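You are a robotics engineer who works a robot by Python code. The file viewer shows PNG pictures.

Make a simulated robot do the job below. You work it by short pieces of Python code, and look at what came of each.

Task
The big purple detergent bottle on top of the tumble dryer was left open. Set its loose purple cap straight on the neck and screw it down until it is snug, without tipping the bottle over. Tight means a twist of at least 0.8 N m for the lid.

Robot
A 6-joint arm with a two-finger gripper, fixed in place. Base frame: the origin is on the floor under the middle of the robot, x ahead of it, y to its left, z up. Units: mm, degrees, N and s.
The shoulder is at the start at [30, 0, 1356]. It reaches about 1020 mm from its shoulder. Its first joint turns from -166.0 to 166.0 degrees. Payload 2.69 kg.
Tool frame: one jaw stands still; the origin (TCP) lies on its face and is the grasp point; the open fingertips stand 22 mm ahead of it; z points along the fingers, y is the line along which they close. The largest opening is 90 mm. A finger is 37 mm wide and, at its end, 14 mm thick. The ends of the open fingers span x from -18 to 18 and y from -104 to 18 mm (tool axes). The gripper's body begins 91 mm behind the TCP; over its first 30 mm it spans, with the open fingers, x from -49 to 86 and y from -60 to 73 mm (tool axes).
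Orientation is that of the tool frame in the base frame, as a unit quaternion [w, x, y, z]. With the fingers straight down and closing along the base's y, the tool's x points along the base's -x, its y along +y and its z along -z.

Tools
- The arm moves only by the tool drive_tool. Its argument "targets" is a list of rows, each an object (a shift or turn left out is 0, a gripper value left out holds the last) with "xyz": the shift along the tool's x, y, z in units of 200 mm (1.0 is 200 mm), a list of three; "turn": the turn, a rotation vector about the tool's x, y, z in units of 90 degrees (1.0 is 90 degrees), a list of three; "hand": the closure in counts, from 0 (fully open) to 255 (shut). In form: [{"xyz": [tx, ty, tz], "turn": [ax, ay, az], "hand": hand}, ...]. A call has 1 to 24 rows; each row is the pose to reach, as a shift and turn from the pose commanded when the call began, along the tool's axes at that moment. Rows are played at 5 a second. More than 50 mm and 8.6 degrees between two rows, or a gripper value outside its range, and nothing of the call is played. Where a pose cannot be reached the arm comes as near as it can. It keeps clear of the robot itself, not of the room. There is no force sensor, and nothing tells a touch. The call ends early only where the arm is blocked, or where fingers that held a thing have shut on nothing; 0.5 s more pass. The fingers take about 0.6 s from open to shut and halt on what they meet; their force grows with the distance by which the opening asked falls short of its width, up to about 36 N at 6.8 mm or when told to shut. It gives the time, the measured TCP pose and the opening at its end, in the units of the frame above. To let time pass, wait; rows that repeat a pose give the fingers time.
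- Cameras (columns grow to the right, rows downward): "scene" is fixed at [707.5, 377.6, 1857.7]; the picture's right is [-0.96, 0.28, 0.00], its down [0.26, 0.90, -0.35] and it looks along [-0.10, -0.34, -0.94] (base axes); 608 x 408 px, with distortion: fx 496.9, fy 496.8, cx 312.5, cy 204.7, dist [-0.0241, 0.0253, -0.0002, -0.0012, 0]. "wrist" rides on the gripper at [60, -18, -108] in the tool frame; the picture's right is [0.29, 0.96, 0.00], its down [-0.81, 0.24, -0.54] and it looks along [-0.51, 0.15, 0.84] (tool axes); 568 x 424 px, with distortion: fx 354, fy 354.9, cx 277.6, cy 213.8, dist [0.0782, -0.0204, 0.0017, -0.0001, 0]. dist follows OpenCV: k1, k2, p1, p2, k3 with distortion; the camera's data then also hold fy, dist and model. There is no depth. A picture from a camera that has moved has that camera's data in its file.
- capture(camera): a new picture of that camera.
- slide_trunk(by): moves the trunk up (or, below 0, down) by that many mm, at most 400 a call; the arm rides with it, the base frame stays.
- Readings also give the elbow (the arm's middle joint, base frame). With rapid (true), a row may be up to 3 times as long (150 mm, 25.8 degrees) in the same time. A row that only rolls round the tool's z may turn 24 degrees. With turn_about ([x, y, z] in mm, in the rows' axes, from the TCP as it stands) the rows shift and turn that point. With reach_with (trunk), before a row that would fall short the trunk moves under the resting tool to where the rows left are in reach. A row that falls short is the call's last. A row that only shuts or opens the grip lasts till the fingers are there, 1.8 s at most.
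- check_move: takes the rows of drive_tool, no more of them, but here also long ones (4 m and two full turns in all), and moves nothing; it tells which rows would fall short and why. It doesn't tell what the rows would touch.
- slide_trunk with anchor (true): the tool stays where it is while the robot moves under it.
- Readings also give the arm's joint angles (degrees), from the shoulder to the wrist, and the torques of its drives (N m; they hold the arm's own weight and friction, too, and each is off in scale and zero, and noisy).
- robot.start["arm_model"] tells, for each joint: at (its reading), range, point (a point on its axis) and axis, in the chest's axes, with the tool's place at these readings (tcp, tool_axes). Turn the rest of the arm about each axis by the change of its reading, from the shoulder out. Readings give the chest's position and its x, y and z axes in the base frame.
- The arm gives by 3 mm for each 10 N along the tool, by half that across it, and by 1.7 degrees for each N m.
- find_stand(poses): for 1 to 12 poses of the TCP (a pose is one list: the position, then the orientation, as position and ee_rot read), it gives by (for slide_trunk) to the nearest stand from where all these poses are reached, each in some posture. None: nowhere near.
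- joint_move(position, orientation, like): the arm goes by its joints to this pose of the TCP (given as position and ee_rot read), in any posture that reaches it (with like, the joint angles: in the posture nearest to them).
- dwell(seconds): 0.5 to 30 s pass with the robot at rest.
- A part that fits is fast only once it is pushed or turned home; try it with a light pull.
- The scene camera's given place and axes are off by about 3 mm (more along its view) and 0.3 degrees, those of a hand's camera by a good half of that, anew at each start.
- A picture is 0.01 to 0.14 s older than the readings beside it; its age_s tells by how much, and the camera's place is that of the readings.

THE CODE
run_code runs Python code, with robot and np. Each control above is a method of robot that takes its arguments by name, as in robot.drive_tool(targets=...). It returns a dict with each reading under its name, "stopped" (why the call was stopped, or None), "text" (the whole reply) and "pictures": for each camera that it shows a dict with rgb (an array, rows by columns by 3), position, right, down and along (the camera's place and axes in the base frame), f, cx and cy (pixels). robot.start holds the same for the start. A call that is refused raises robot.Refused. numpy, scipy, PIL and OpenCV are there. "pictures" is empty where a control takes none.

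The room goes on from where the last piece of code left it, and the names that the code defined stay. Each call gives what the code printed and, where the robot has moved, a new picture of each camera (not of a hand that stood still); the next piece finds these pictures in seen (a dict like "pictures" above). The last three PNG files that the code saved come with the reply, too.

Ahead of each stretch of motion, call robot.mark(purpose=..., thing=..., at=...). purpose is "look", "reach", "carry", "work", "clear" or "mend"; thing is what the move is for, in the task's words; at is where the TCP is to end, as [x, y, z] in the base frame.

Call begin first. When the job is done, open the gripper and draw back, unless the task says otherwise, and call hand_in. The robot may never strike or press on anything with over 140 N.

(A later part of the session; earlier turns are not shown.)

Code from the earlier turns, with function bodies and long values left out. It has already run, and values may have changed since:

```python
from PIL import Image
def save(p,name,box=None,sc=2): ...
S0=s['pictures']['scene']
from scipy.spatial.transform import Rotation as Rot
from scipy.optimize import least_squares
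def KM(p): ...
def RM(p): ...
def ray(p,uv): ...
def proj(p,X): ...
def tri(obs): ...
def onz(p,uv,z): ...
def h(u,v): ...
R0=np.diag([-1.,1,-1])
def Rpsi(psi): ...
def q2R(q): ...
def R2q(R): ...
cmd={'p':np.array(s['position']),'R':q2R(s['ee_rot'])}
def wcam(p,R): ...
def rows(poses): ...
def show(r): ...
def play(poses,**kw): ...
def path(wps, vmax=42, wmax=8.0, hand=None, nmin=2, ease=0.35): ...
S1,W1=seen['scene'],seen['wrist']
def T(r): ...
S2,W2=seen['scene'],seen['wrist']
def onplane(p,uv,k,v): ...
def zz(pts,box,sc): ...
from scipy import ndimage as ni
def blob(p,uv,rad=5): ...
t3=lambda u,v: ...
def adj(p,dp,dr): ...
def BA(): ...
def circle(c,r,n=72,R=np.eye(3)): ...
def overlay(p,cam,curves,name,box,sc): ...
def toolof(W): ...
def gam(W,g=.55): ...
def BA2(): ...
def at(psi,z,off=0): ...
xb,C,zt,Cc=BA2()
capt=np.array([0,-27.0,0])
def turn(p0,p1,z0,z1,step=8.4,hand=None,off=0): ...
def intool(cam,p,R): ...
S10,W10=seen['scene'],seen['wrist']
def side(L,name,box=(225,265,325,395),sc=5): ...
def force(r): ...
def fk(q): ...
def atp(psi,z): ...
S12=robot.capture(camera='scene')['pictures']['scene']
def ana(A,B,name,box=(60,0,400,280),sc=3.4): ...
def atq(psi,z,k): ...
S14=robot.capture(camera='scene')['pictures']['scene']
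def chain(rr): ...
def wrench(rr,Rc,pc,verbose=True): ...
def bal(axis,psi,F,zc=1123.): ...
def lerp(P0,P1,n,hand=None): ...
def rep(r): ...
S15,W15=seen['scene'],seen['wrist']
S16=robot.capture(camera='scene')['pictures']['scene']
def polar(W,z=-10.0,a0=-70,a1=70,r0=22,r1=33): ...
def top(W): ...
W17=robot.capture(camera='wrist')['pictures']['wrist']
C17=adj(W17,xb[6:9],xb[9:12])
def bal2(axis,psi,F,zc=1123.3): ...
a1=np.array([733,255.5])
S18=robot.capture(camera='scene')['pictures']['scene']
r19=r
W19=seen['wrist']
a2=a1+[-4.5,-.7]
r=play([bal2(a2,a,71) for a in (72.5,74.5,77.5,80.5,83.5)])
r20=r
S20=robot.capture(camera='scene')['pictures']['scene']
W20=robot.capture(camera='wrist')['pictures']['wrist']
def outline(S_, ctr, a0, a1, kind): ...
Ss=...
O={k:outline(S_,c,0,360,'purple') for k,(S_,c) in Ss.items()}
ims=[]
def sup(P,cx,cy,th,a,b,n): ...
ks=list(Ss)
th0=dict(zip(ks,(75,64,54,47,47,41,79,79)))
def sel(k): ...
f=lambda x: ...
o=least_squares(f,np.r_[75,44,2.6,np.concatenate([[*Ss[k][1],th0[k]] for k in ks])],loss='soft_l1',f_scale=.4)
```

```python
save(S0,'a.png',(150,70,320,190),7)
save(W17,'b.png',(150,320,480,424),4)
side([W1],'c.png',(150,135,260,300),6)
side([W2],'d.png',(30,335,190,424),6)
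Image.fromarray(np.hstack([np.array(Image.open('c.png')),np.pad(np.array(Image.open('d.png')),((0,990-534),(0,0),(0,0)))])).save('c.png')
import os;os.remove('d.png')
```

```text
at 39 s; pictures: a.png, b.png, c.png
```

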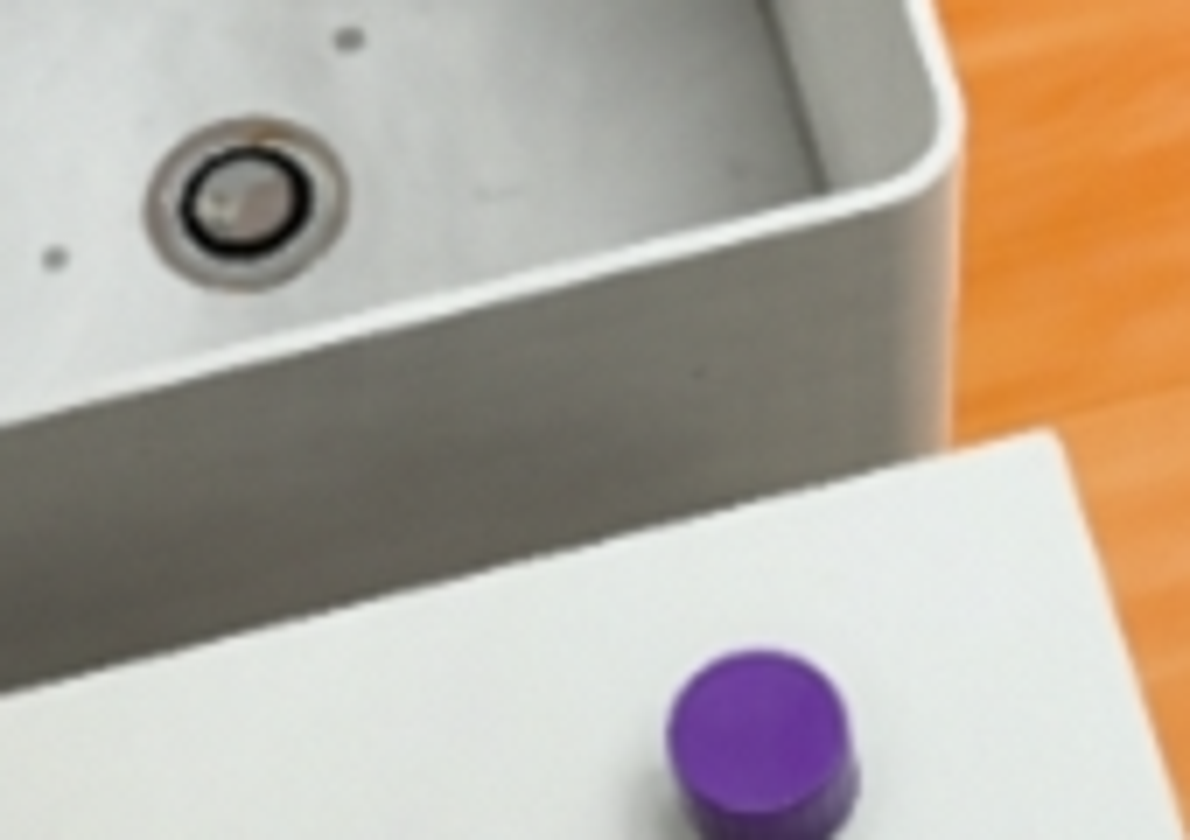

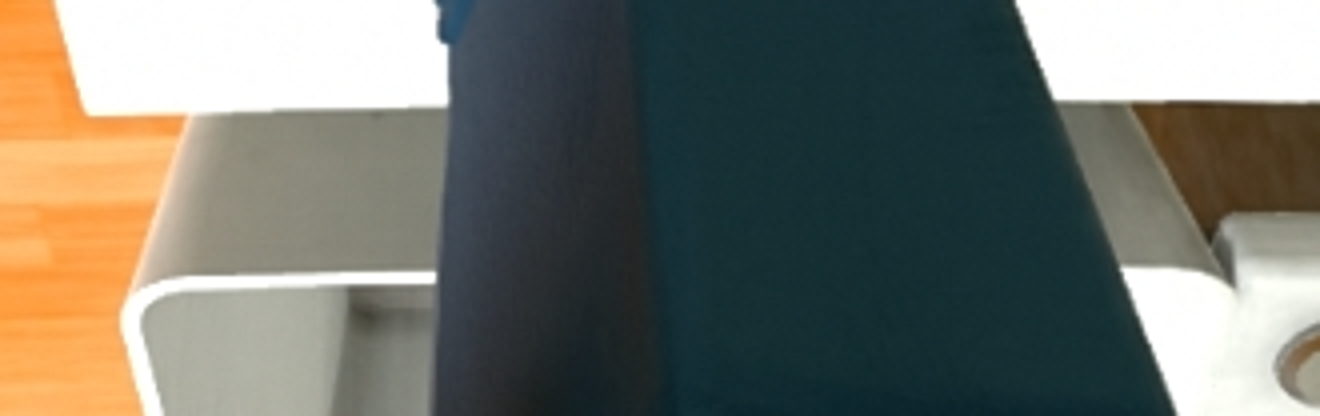

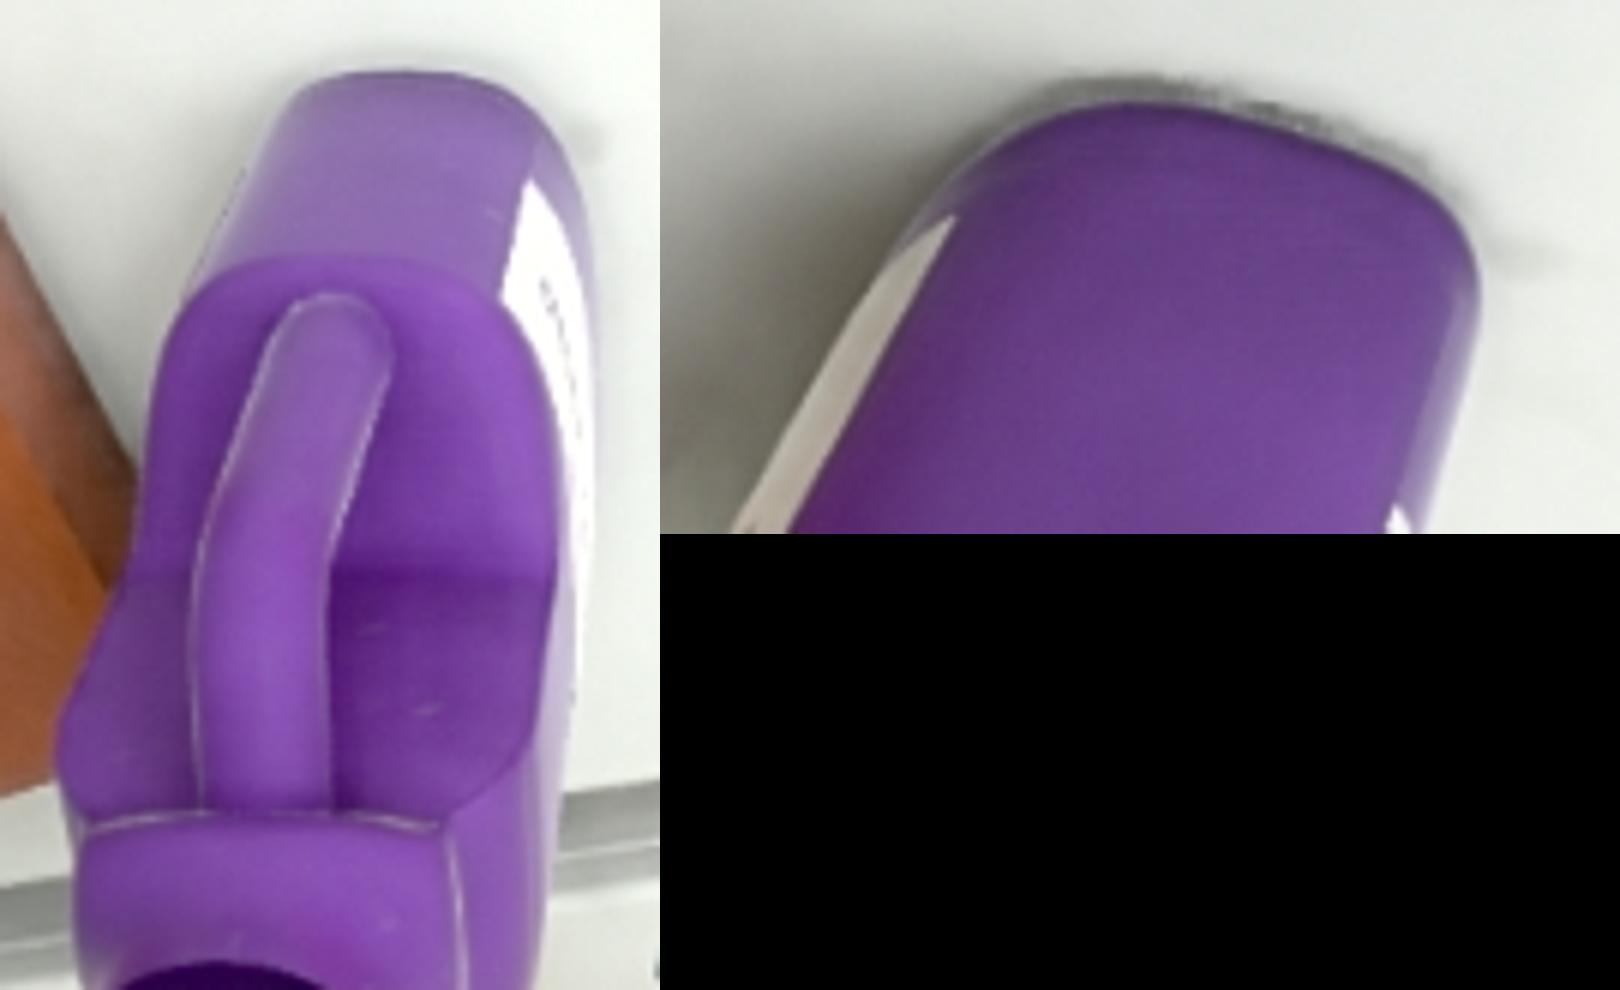

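```python
zt=849.
dS=zz([(10,692),(500,565),(1000,437)],(150,70),7);rS=zz([(10,428),(450,315),(880,207)],(150,70),7)
dW=zz([(100,115),(440,105),(1100,101),(1300,101)],(150,320),4);rW=zz([(190,276),(430,270),(1150,266)],(150,320),4)
print('dryer edge',onz(C['S'],dS,zt).tolist(),onz(C17,dW,zt).round(1).tolist(),onz(C['W0'],[h(22,20),h(55,390),h(69,585)],zt).round(1).tolist())
for z in (830,850,870,890): print(z,onz(C['S'],rS,z)[:,:2].round(1).tolist(),onz(C17,rW,z)[:,:2].round(1).tolist())
print('wall spot',tri([(C['S'],zz([(699,374)],(150,70),7)[0]),(C17,zz([(377,116)],(150,320),4)[0])]))
b2=zz([(930-660,205),(990-660,145),(1060-660,112),(1140-660,101),(1240-660,114),(1330-660,145),(1420-660,190),(1465-660,235),(1481-660,290)],(30,335),6)
b1=zz([(255,160),(290,105),(340,77),(410,70),(480,80),(540,120),(580,190),(597,270),(598,330)],(150,135),6)
bs=zz([(175,545),(230,568),(290,574),(345,560),(380,520),(396,460)],(225,265),5)
th=np.radians(78.9);M_=np.array([[np.cos(th),np.sin(th)],[-np.sin(th),np.cos(th)]])
for nm,c_,b_ in (('W2',C['W2'],b2),('W1',C['W1'],b1),('S',C['S'],bs)):
    print(nm,((onz(c_,b_,858)[:,:2]-[739.6,255.5])@M_.T).round(1).tolist())
# step of the handle recess
for z in (950,965,980):
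    print(z,((onz(C['W1'],zz([(132,575),(557,570),(360,254)],(150,135),6),z)[:,:2]-[739.6,255.5])@M_.T).round(1).tolist())
```

```text
dryer edge [[925.5884417077152, -176.59076111901953, 849.0000000000001], [765.4107545659273, -176.8672399316627, 849.0], [597.6996378948476, -176.72098648168816, 849.0000000000001]] [[588.8, -171.6, 849.0], [726.1, -172.3, 849.0], [990.1, -175.4, 849.0], [1067.1, -175.5, 849.0]] [[610.9, -175.7, 849.0], [897.7, -176.3, 849.0], [1135.7, -175.1, 849.0]]
830 [[913.4, -283.8], [762.4, -284.9], [611.4, -285.1]] [[602.3, -307.2], [713.1, -308.4], [1041.7, -310.8]]
850 [[909.4, -270.9], [761.3, -272.0], [613.3, -272.3]] [[610.6, -276.5], [715.9, -277.6], [1028.2, -279.9]]
870 [[905.4, -258.1], [760.2, -259.1], [615.2, -259.4]] [[618.9, -245.8], [718.7, -246.8], [1014.7, -249.0]]
890 [[901.4, -245.2], [759.2, -246.2], [617.0, -246.5]] [[627.2, -215.0], [721.5, -216.1], [1001.1, -218.1]]
wall spot (array([ 686.1, -272. ,  775. ]), [array([-0.3, -0. ]), array([-0.3, -0.1])])
W2 [[-49.5, -42.4], [-67.3, -37.8], [-79.0, -30.7], [-86.4, -21.1], [-89.7, -7.6], [-88.5, 6.1], [-84.2, 21.3], [-76.7, 30.9], [-64.5, 37.6]]
W1 [[-58.8, -38.8], [-73.6, -28.1], [-80.9, -14.9], [-82.7, 2.4], [-80.1, 19.5], [-69.5, 33.6], [-50.4, 42.6], [-27.6, 45.8], [-9.9, 45.2]]
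S [[68.4, -45.3], [78.5, -24.9], [82.7, -2.3], [79.5, 18.9], [66.2, 33.3], [44.8, 41.3]]
950 [[3.9, -57.0], [3.3, 41.1], [-78.4, 4.2]]
965 [[-6.7, -51.6], [-7.2, 42.9], [-85.9, 7.4]]
980 [[-17.2, -46.1], [-17.7, 44.7], [-93.4, 10.6]]
at 39 s; pictures: none, as the robot has not moved
```

```python
def meanpose(r,W):
    p1,R1=T(r);p2,R2=toolof(W);return (p1+p2)/2,Rot.from_matrix(np.array([R1,R2])).mean().as_matrix()
p,R=meanpose(r20,W20);cmd['p']=p-[1.3,.1,3.6];cmd['R']=R
tv=Rot.from_matrix(Rpsi(72.6).T@meanpose(r19,W19)[1]).as_rotvec(degrees=True);print(p,tv,Rot.from_matrix(Rpsi(72.6).T@R).as_rotvec(degrees=True))
tilt=Rot.from_rotvec([tv[0],tv[1],0],degrees=True).as_matrix()
def hold(x,y,z,psi): return np.array([x,y,z])-Rpsi(psi)@capt,Rpsi(psi)@tilt
robot.mark(purpose='carry',thing='purple detergent bottle',at=hold(690,-223.5,1090,-26)[0].tolist())
P0=(cmd['p'],cmd['R']);P1=hold(735,255,1151,72.6);Lr=lerp(P0,P1,10)
r=play([Lr[i] for i in (0,2,4,7,9)]);r21=r
rep(r)
S21=robot.capture(camera='scene')['pictures']['scene'];W21=robot.capture(camera='wrist')['pictures']['wrist'];ana(W19,W21,'b.png')
```

```text
[ 767.7  265.2 1122.7] [-0.7  0.8  0. ] [-0.2  0.8 -0. ]
t 40.1 stopped None pos [761.9, 265.4, 1151.4] err [1.1 2.3 0.4] rot err [-1.1, 0.22, -0.01] grip 58.8
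  q [-19.7, 69.1, 0.0, 37.3, 1.0, 71.4, 92.0] tau [-1.83, -48.06, 0.69, -16.52, -0.14, 0.53, -0.4] chest [7.6, 2.2, 1355.5]
cap axis [ 736.1  257.3 1150.6] base [742.9 264.7 875.7]
F [ 0.7  0.3 17.4] M [-0.31, 0.7, 0.05] cap twist -0.05 CoP [-59.6 -39. ] chi 0.7 e [0.6, -1.16, -0.01] flex [ 3.5  1.5 -2.7] give [-2.4  0.8  3.1]
at 40 s; pictures: scene, wrist, b.png
```

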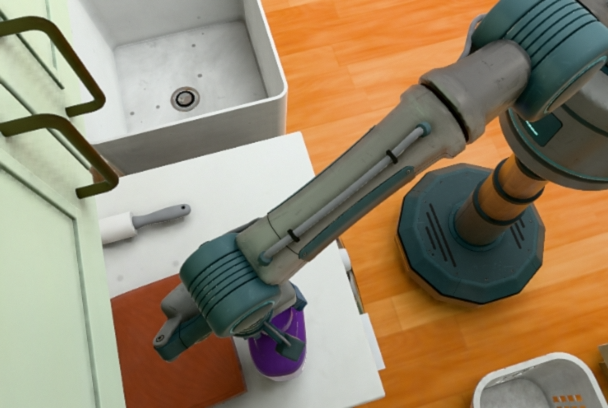

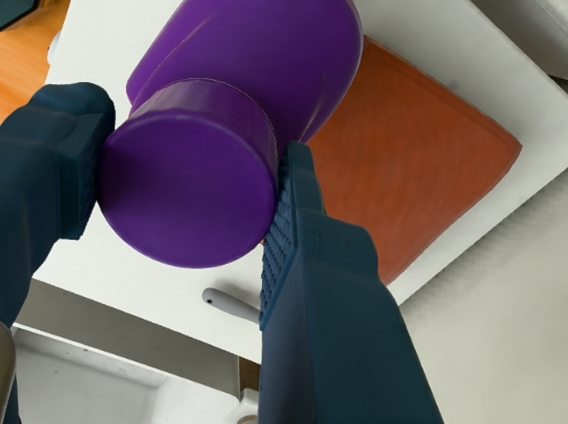

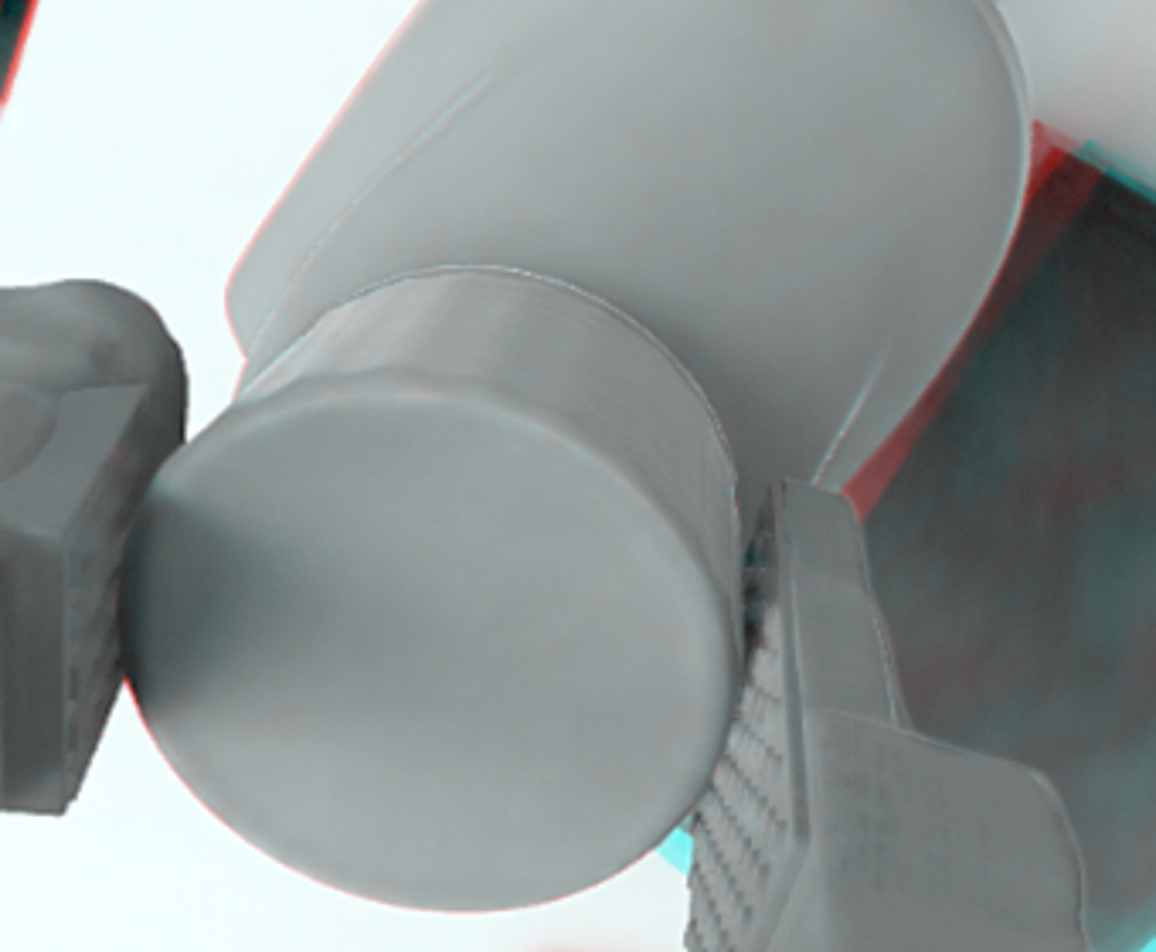

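```python
pre=Rot.from_rotvec([1.1,-.2,0],degrees=True).as_matrix()
def hang(x,y,z,psi):
    p,R=hold(x,y,z,psi);return p,R@pre
def hpath(wps,**kw):
    out=[]
    for p,R,_ in path(wps,**kw):
        psi=Rot.from_matrix(R0.T@R).as_rotvec(degrees=True)[2];out.append(hang(*p,psi))
    return out
P=hpath([(735,255,1151,72.6),(706,40,1156,25),(690,-224,1143,-26.5)],vmax=38,ease=.85);print(len(P))
r=play(P);r22=r
rep(r)
```

```text
22
t 46.2 stopped None pos [675.6, -198.3, 1142.2] err [-2.4  1.5 -0.8] rot err [-0.15, -0.21, 0.16] grip 58.8
  q [17.0, 51.8, 0.0, 74.7, -0.6, 53.3, -43.1] tau [-1.22, -42.41, 0.91, -15.68, -0.52, -0.42, -0.41] chest [8.0, -1.7, 1355.7]
cap axis [ 687.6 -222.5 1142.3] base [ 686.4 -224.5  867.3]
F [ 2.3 -1.9 16.8] M [-0.04, 0.16, 0.05] cap twist -0.03 CoP [-109.4  105.3] chi 0.3 e [0.09, -0.28, -0.17] flex [ 3.1 -2.5 -2.3] give [-5.5  4.   1.5]
at 46 s; pictures: scene, wrist
```

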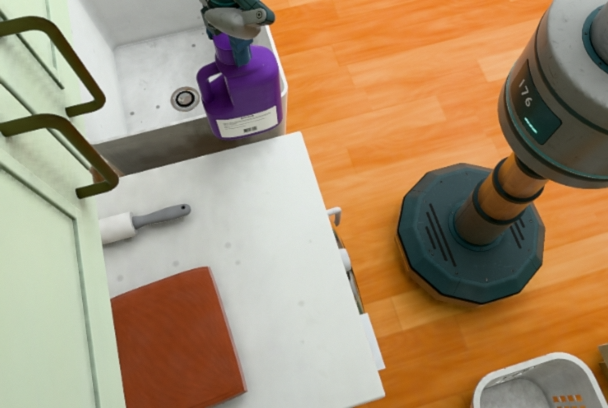

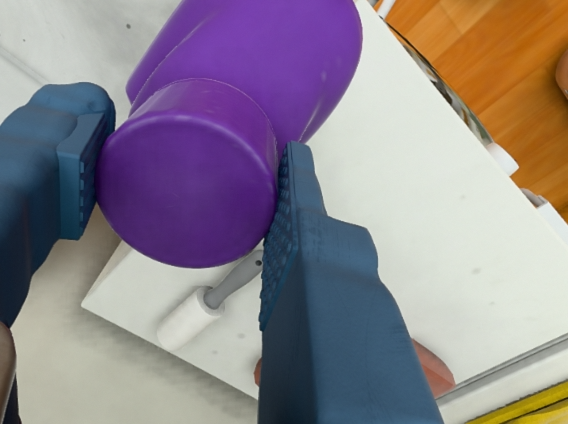

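```python
S22,W22=seen['scene'],seen['wrist']
p,R=meanpose(r22,W22);Rb=R@tilt.T;base=p+R@capt+Rb@[0,0,274];print(p+R@capt,base,Rot.from_matrix(Rb@Rpsi(-26.5).T).as_rotvec(degrees=True))
def supc(c,th,a=84,b=45.5,n=3,N=90):
    t=np.linspace(0,2*np.pi,N,endpoint=False);r_=(np.abs(np.cos(t)/a)**n+np.abs(np.sin(t)/b)**n)**(-1/n);t=t+np.radians(th)
    return np.array(c)+np.c_[r_*np.cos(t),r_*np.sin(t),0*t]
xs=np.arange(600,830,10.)
overlay(gam(S22,.8),C['S'],[(supc(base+[0,0,7],180),(0,255,0)),(np.c_[xs,0*xs-176.5,0*xs+849],(255,0,0)),(np.c_[xs,0*xs-271,0*xs+852],(255,0,0))],'a.png',(180,20,310,165),7)
save(gam(S22,.8),'b.png',(180,20,310,165),7)
```

```text
[ 687.8 -223.1 1142.5] [ 691.7 -226.3  868.5] [-0.7 -0.8 -0.1]
at 46 s; pictures: a.png, b.png
```

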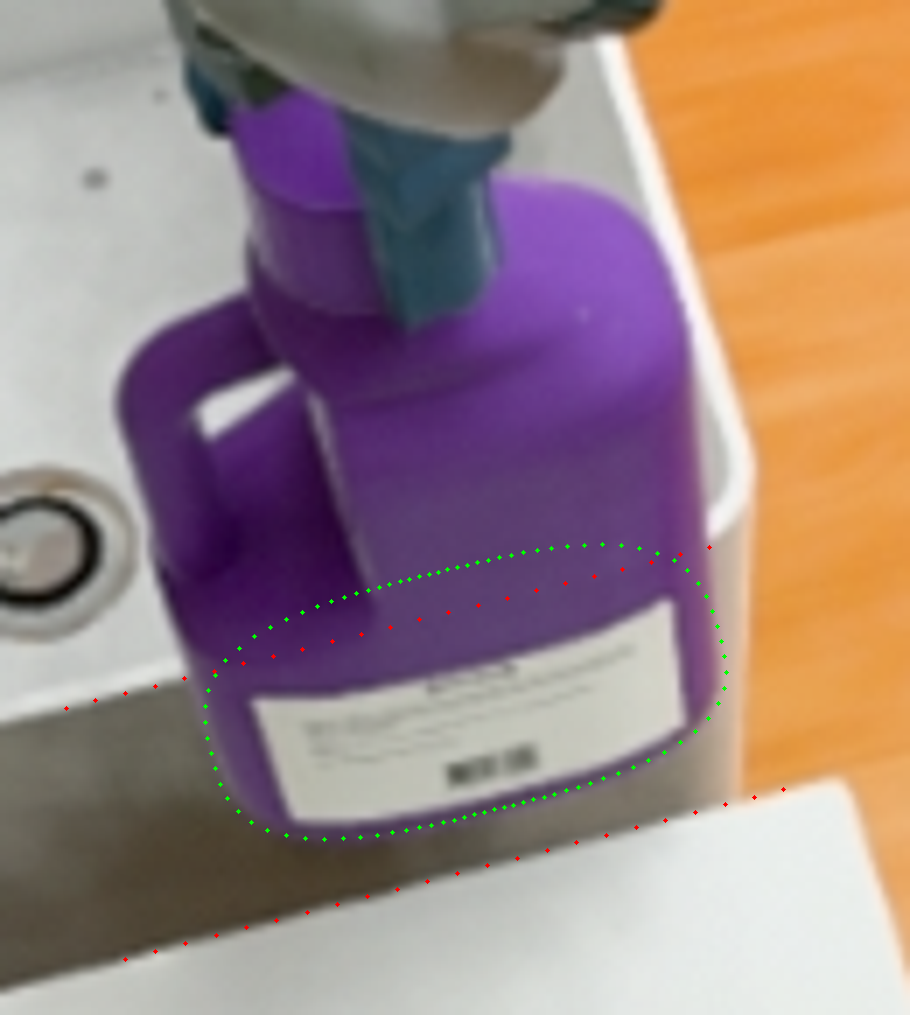

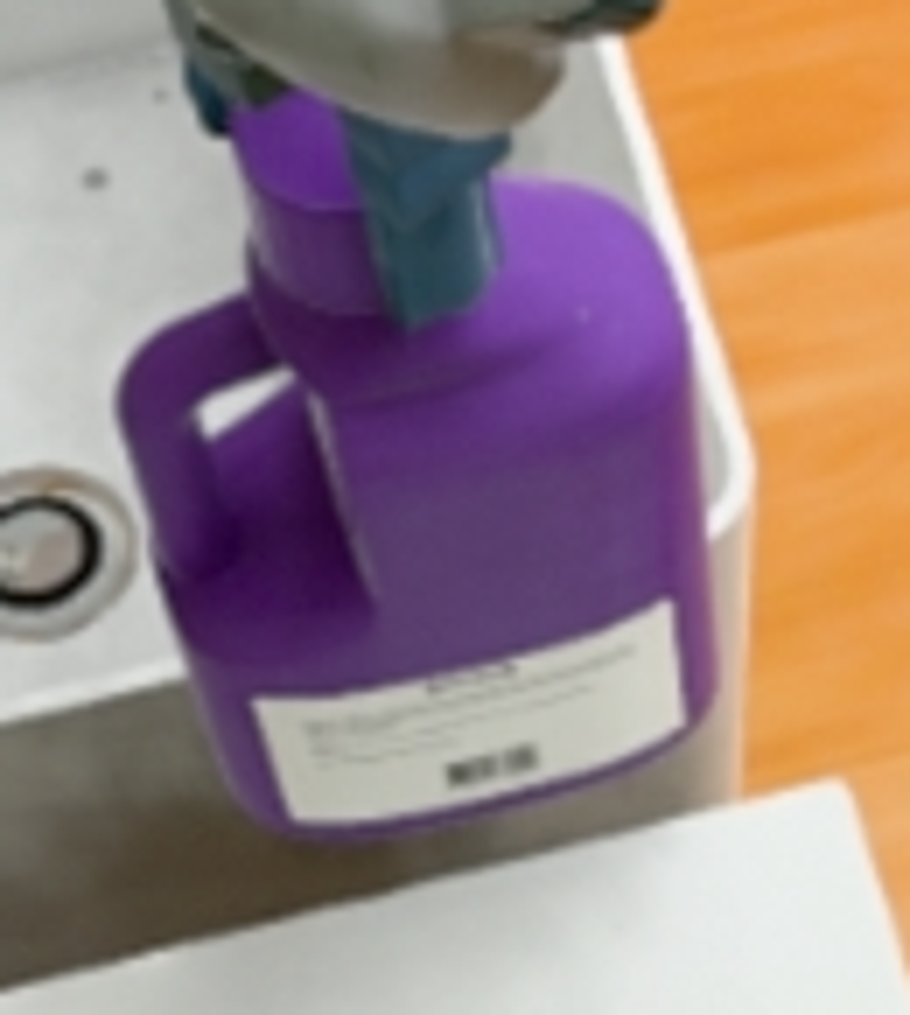

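```python
pre=Rot.from_rotvec([.05,0,0],degrees=True).as_matrix()
r=play([hang(692,-224.8,z,-26.5) for z in (1140,1135,1130,1125,1120,1115,1110)]);r23=r
rep(r)
```

```text
t 47.9 stopped None pos [678.1, -199.0, 1114.0] err [-1.9  1.6  4. ] rot err [-0.12, -0.53, -0.46] grip 58.8
  q [17.3, 55.3, 0.0, 72.6, 0.4, 52.6, -44.5] tau [-0.57, -35.91, 0.47, -12.07, -0.66, -0.84, -0.09] chest [6.2, -1.1, 1355.9]
cap axis [ 690.3 -223.1 1113.6] base [ 687.4 -220.4  838.7]
F [ 3.9 -3.3  4.8] M [-0.19, 0.3, -0.24] cap twist 0.30 CoP [ 438.9 -258.4] chi 1.0 e [0.25, -0.51, 0.43] flex [ 1.9 -1.6 -1.4] give [-3.7  3.3  5.4]
at 48 s; pictures: scene, wrist
```

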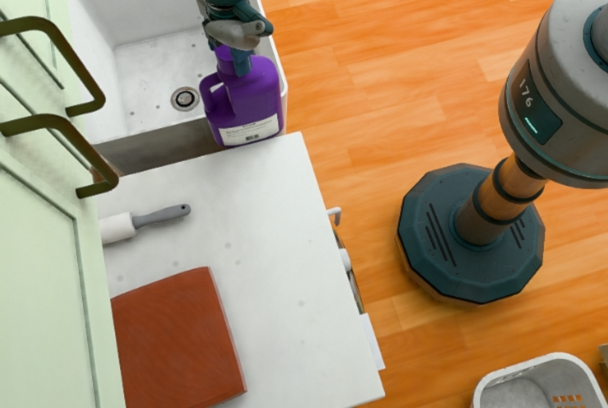

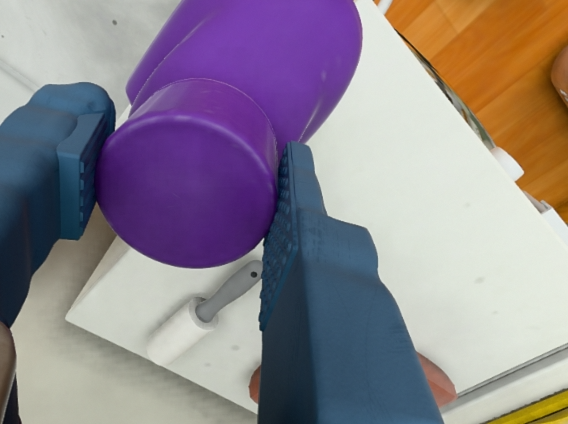

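```python
S23,W23=seen['scene'],seen['wrist']
robot.mark(purpose='work',thing='purple cap',at=hold(691,-223.5,1112,-19)[0].tolist())
r=play([hang(691.5,-224.6,z,a) for z,a in ((1105,-27),(1101,-27),(1100,-25),(1100,-23),(1100,-21.3),(1100,-20))]);r24=r
rep(r)
S24=robot.capture(camera='scene')['pictures']['scene'];W24=robot.capture(camera='wrist')['pictures']['wrist'];ana(W23,W24,'b.png');ana(S23,S24,'a.png',(180,20,310,165),7)
```

```text
t 49.4 stopped None pos [682.7, -197.8, 1110.8] err [ 0.4  1.4 10.8] rot err [-0.13, -0.25, -2.6] grip 58.8
  q [16.9, 56.5, 0.0, 70.8, 0.2, 53.5, -39.7] tau [0.59, -26.32, 0.22, -9.11, -0.36, -1.57, 0.88] chest [4.7, -0.8, 1356.4]
cap axis [ 693.1 -222.7 1110.4] base [ 689.2 -220.1  835.5]
F [  6.1  -4.9 -10.1] M [-0.21, 0.15, -1.19] cap twist 1.30 CoP [ 97.8 -50.1] chi 1.9 e [0.18, -0.19, 2.58] flex [-0.2 -1.2 -0.1] give [ 0.6  2.6 10.9]
at 49 s; pictures: scene, wrist, b.png, a.png
```

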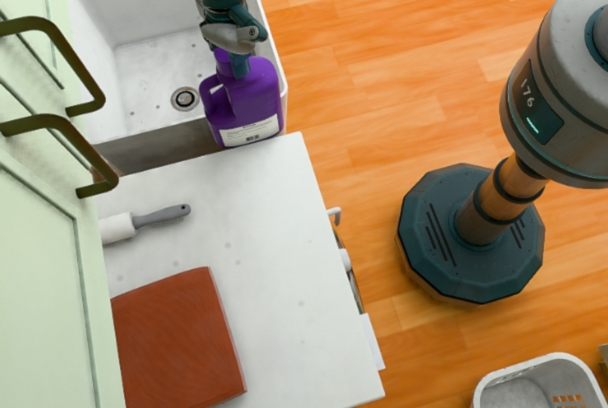

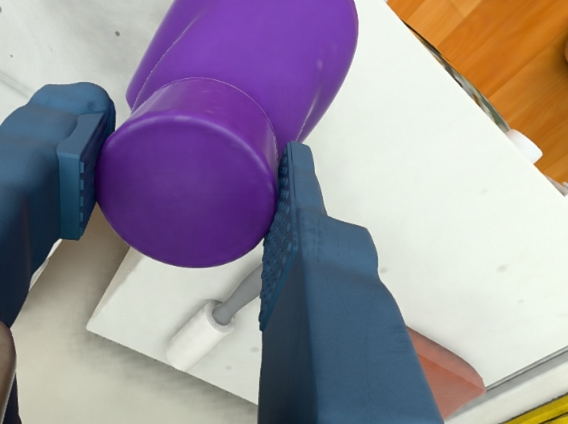

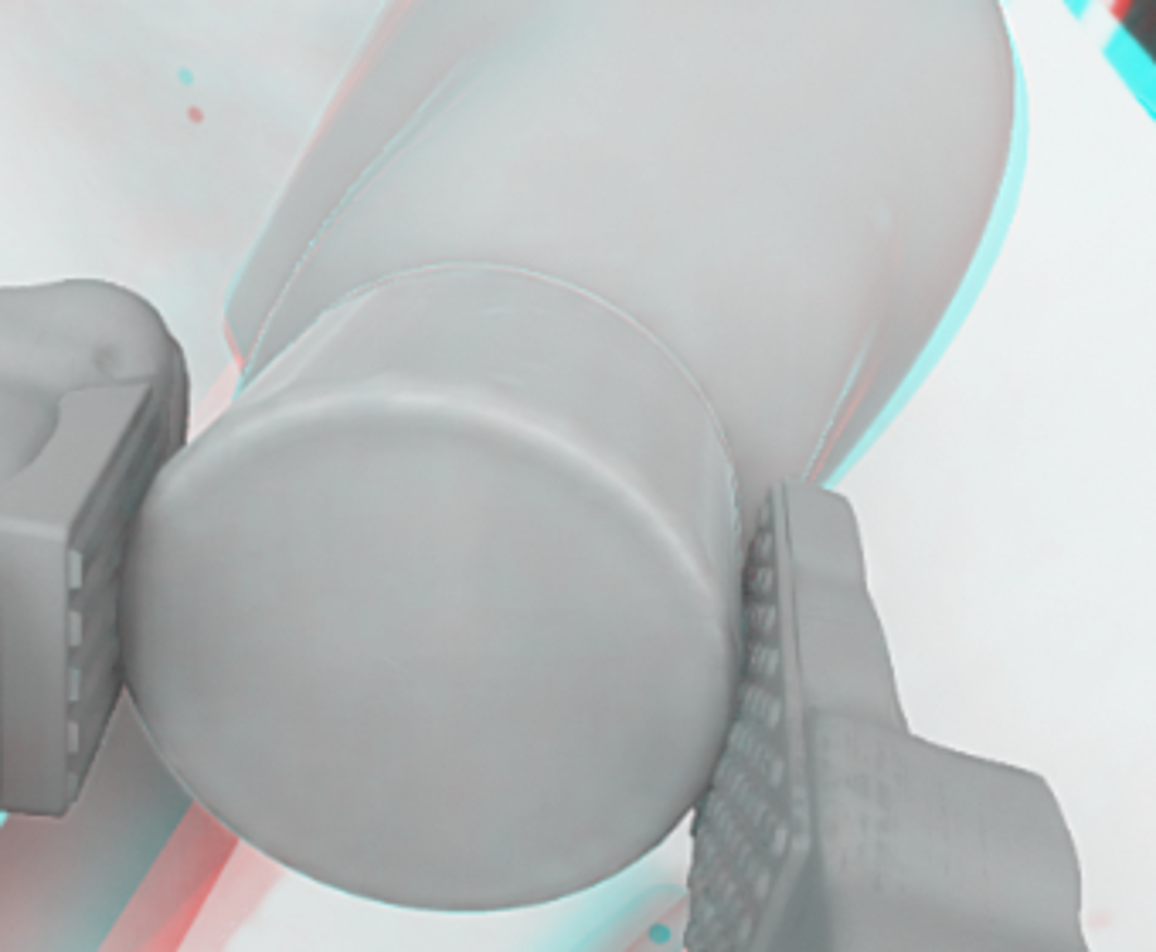

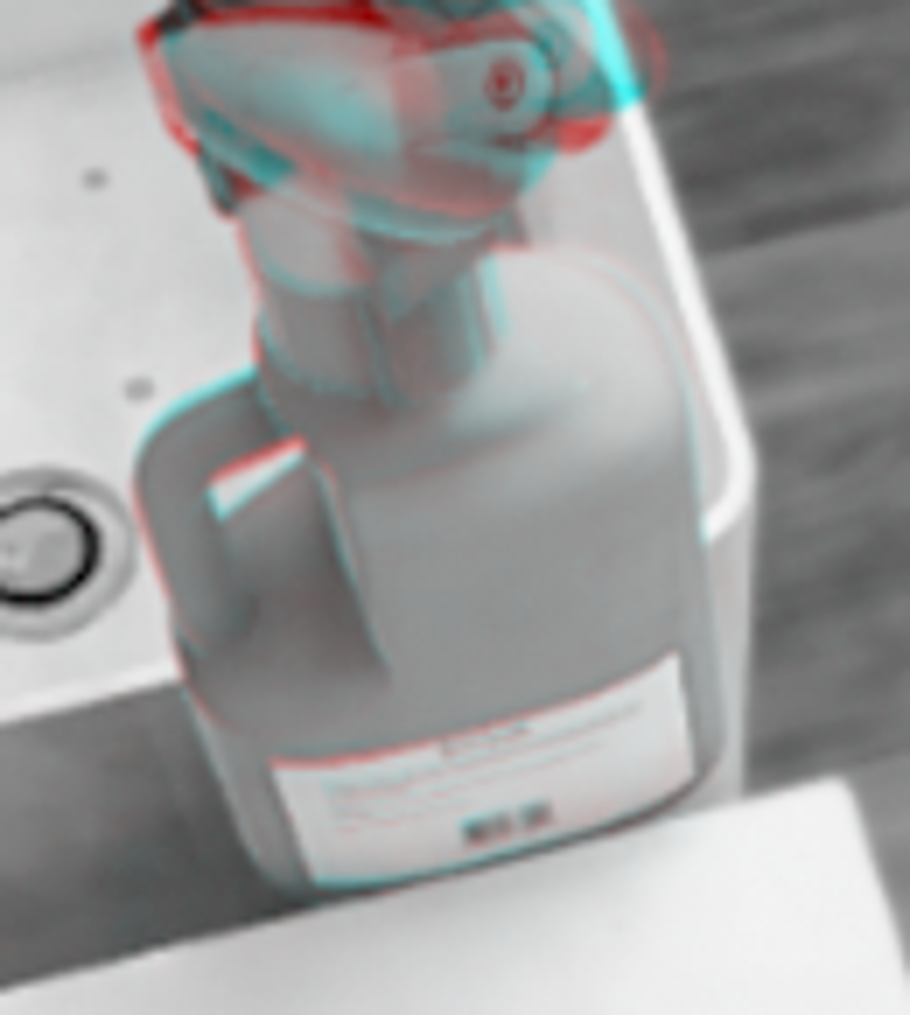

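```python
robot.mark(purpose='carry',thing='purple detergent bottle',at=hold(739,255.5,1123,79)[0].tolist())
r=play([hang(691,-224.4,z,a) for z,a in ((1105,-22.5),(1113,-22.8),(1122,-22.8),(1134,-22.8),(1146,-22.8))]);r25=r
rep(r)
```

```text
t 51.0 stopped None pos [679.7, -200.4, 1145.8] err [-0.8 -0.9 -0.2] rot err [0.06, -0.24, -0.05] grip 58.8
  q [17.1, 52.3, 0.0, 72.8, 0.1, 55.3, -40.0] tau [-1.71, -43.31, 0.32, -16.02, -0.51, -0.22, -0.29] chest [7.1, -2.5, 1356.3]
cap axis [ 690.2 -225.3 1145.5] base [ 686.5 -223.8  870.6]
F [ 2.1 -1.7 18. ] M [-0.01, 0.25, -0.04] cap twist 0.07 CoP [-96.4  87.6] chi 1.2 e [-0.11, -0.4, 0.03] flex [ 3.1 -2.6 -2.3] give [-4.   1.7  2.1]
at 51 s; pictures: scene, wrist
```

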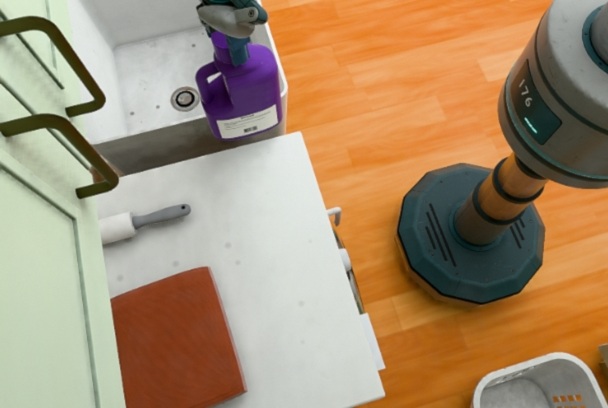

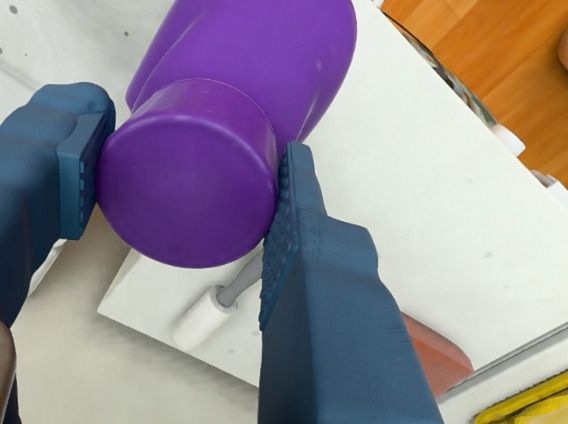

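```python
P=hpath([(691,-224.4,1146,-22.8),(706,40,1152,31),(737,254.5,1138,78.5)],vmax=42,ease=.85);print(len(P))
P+=[hang(737,254.5,z,78.5) for z in (1131,1125,1120,1116)]
r=play(P);r26=r
rep(r)
S26=robot.capture(camera='scene')['pictures']['scene'];W26=robot.capture(camera='wrist')['pictures']['wrist'];ana(W24,W26,'b.png');side([S0,S26],'a.png')
```

```text
22
Traceback (most recent call last):
  File "code51", line 4, in <module>
    r=play(P);r26=r
  File "code6", line 7, in play
    r=robot.drive_tool(targets=rows(poses),**kw)
Refused: the rows must be a list of 1 to 24 entries
at 51 s; pictures: none, as the robot has not moved
```

```python
P=hpath([(691,-224.4,1146,-22.8),(706,40,1152,31),(737,254.5,1136,78.5)],vmax=42,ease=.75);print(len(P))
P+=[hang(737,254.5,z,78.5) for z in (1128,1121,1117)]
r=play(P);r26=r
rep(r)
S26=robot.capture(camera='scene')['pictures']['scene'];W26=robot.capture(camera='wrist')['pictures']['wrist'];ana(W24,W26,'b.png');side([S0,S26],'a.png')
```

```text
21
t 56.0 stopped None pos [765.7, 263.6, 1123.7] err [2.2 3.7 6.7] rot err [-0.29, -0.34, 0.05] grip 58.8
  q [-19.6, 73.0, 0.0, 33.7, 0.4, 71.8, 98.0] tau [-2.26, -39.45, 0.69, -10.94, 0.14, 0.65, -0.27] chest [7.5, 2.0, 1355.2]
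cap axis [ 739.2  258.2 1123.3] base [743.2 261.4 848.3]
F [-1.9 -0.2  4.7] M [0.13, 0.29, -0.07] cap twist 0.07 CoP [-102.6  -62.6] chi 1.5 e [-0.22, -0.51, -0.07] flex [ 2.9  1.3 -2.3] give [-0.6  2.4  9. ]
at 56 s; pictures: scene, wrist, b.png, a.png
```

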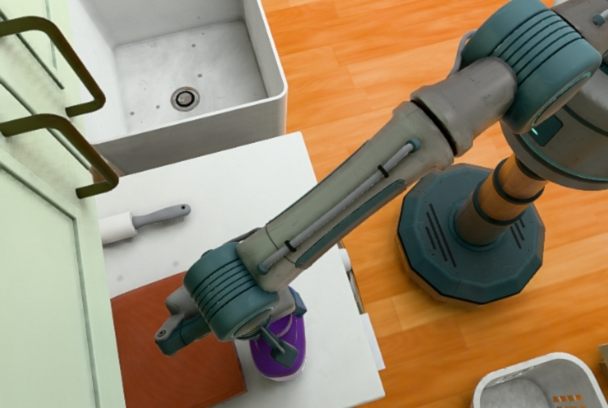

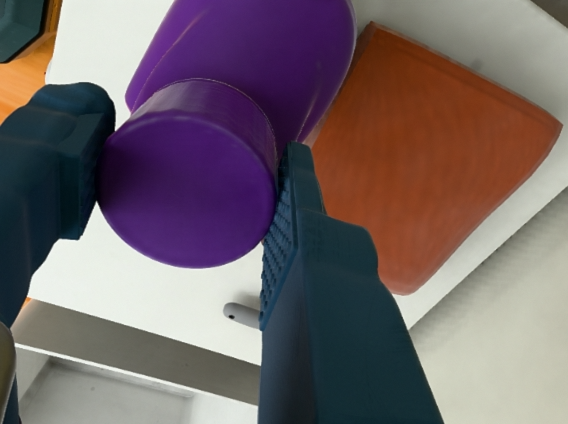

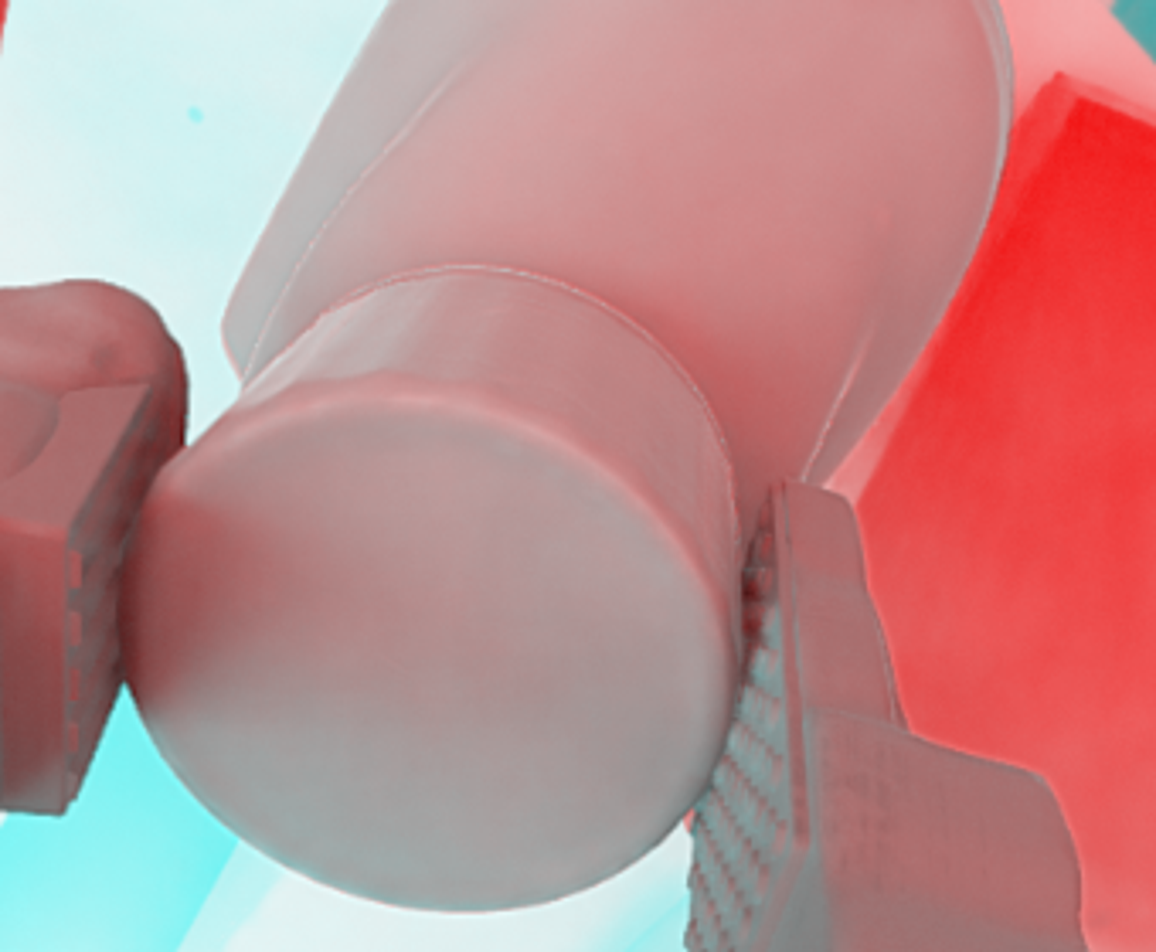

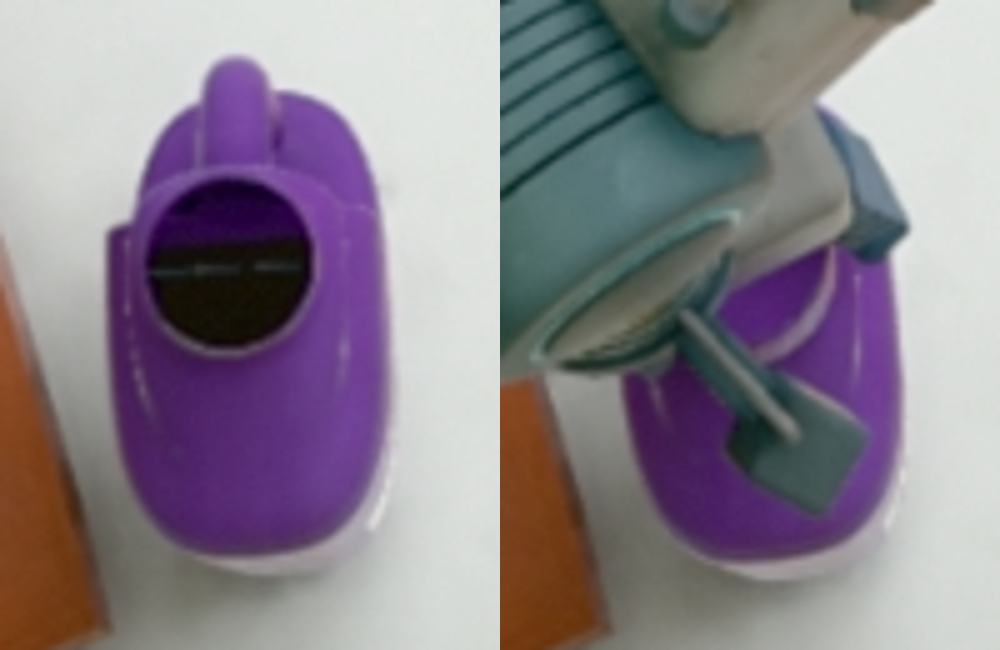

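```python
robot.mark(purpose='clear',thing='purple cap',at=[630,205,1230])
Rr=Rpsi(78.5);p0=cmd['p'].copy();y_=Rr[:,1]
P=[(p0+[0,0,2],cmd['R'],60),(p0+y_*1.5+[0,0,4],cmd['R'],20),(p0+y_*3+[0,0,6],Rr,0),(p0+y_*4+[0,0,12],Rr,0)]
q=P[-1][0]
P+=path([(*q,78.5),(q[0],q[1],1168,78.5),(735,250,1198,78.5),(630,205,1230,78.5)],vmax=32,hand=0,ease=.5)
print(np.array([x[0] for x in P]))
r=play(P);r27=r
SE=robot.capture(camera='scene')['pictures']['scene'];side([S0,SE],'a.png');ana(S0,SE,'b.png',(0,0,420,408),2.5)
```

```text
[[ 763.5  259.9 1119. ]
 [ 764.9  260.2 1121. ]
 [ 766.4  260.5 1123. ]
 [ 767.4  260.7 1129. ]
 [ 767.4  260.7 1142.6]
 [ 767.4  260.7 1159.6]
 [ 761.9  259.  1179.4]
 [ 734.8  249.9 1198.1]
 [ 707.7  239.6 1211.4]
 [ 681.   228.4 1221.7]
 [ 658.5  218.3 1227.4]
 [ 642.1  210.8 1229.5]
 [ 630.   205.  1230. ]]
t 59.8 stopped None pos [629.6, 205.7, 1229.7] err [-0.4  0.7 -0.3] rot err [-0.32, -0.03, -0.11] grip 90.0
  q [-19.0, 40.1, 0.0, 82.8, 0.0, 56.7, 97.5] tau [-0.99, -27.55, 1.16, -9.3, -0.23, 0.08, -0.52] chest [4.0, 0.3, 1356.0]
at 60 s; pictures: scene, wrist, a.png, b.png
```

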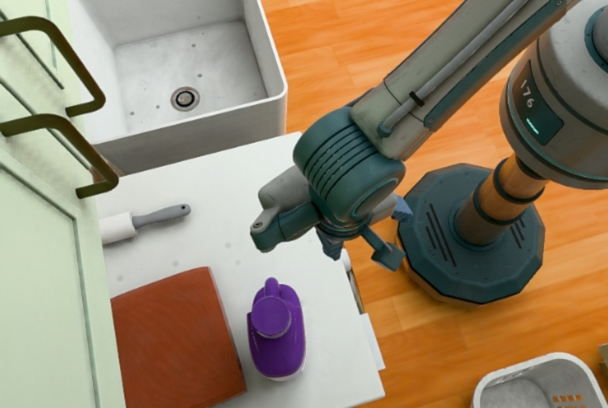

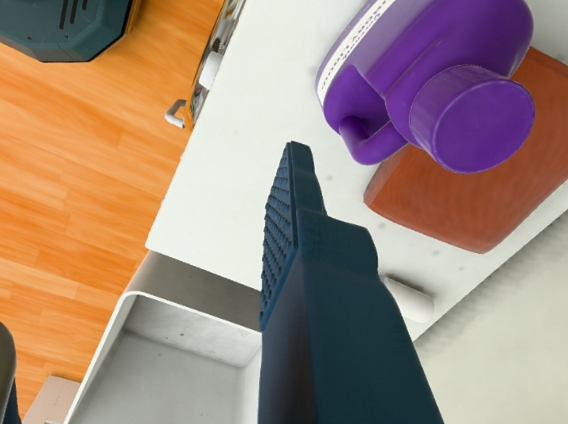

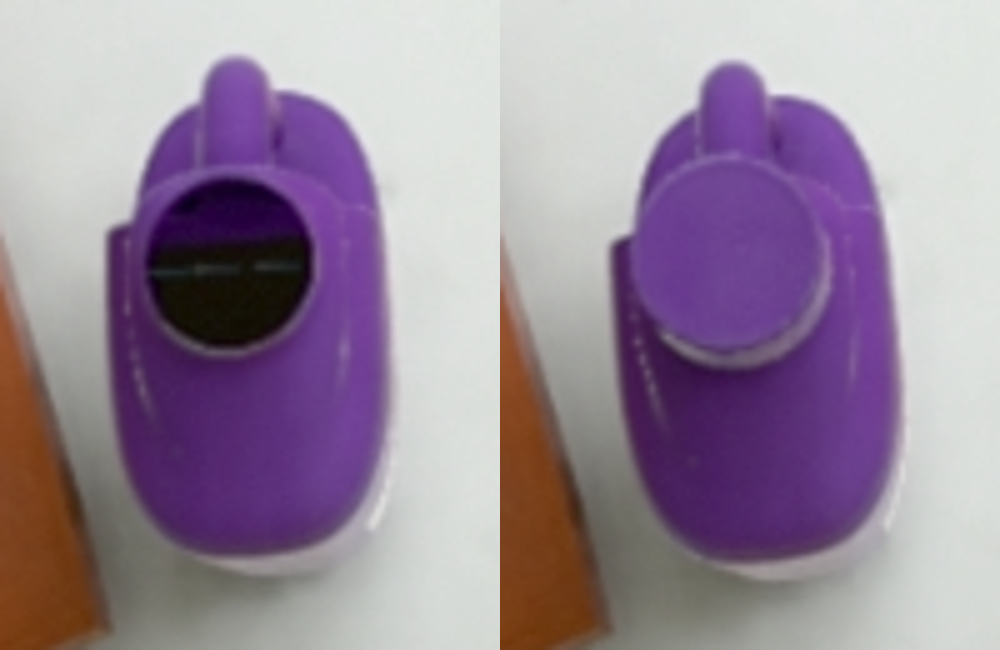

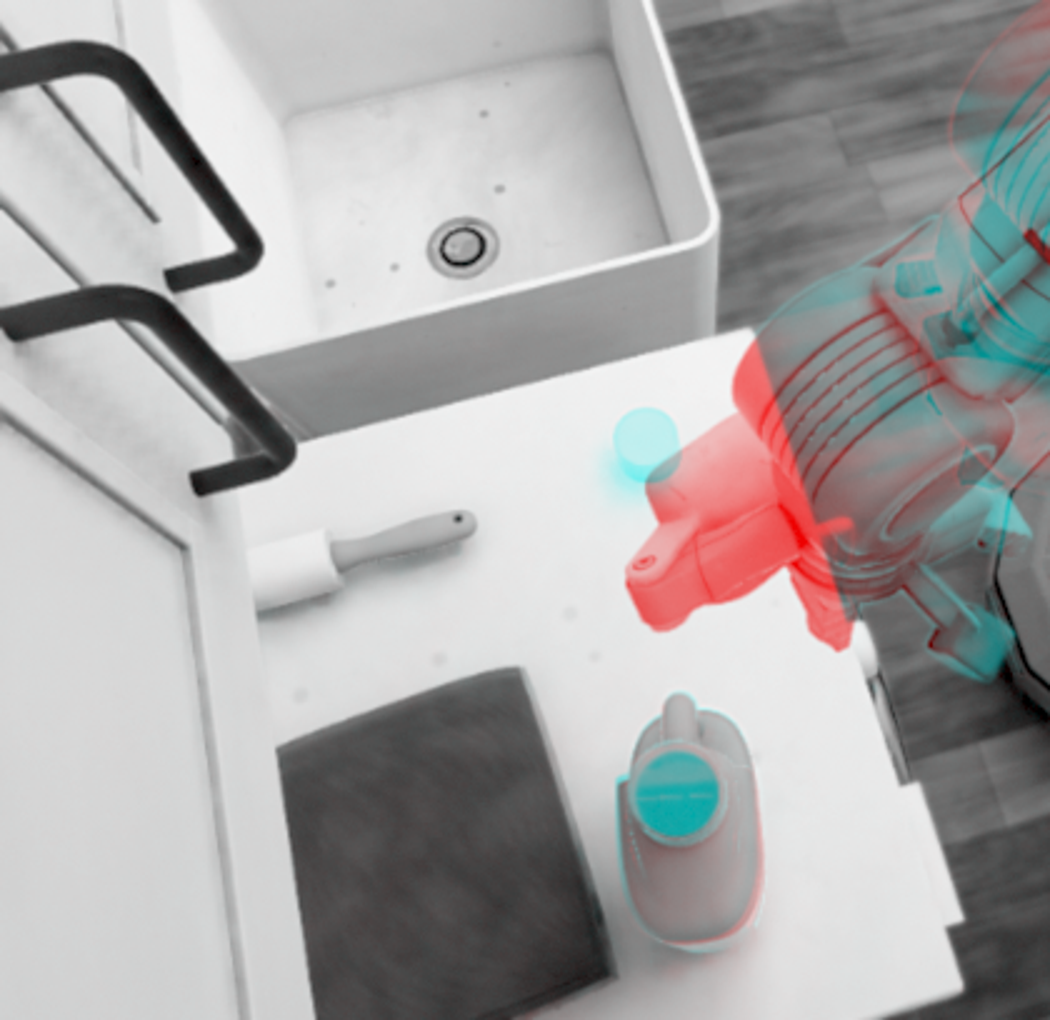

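Request:
hand_in()

```text
Handed in.
```

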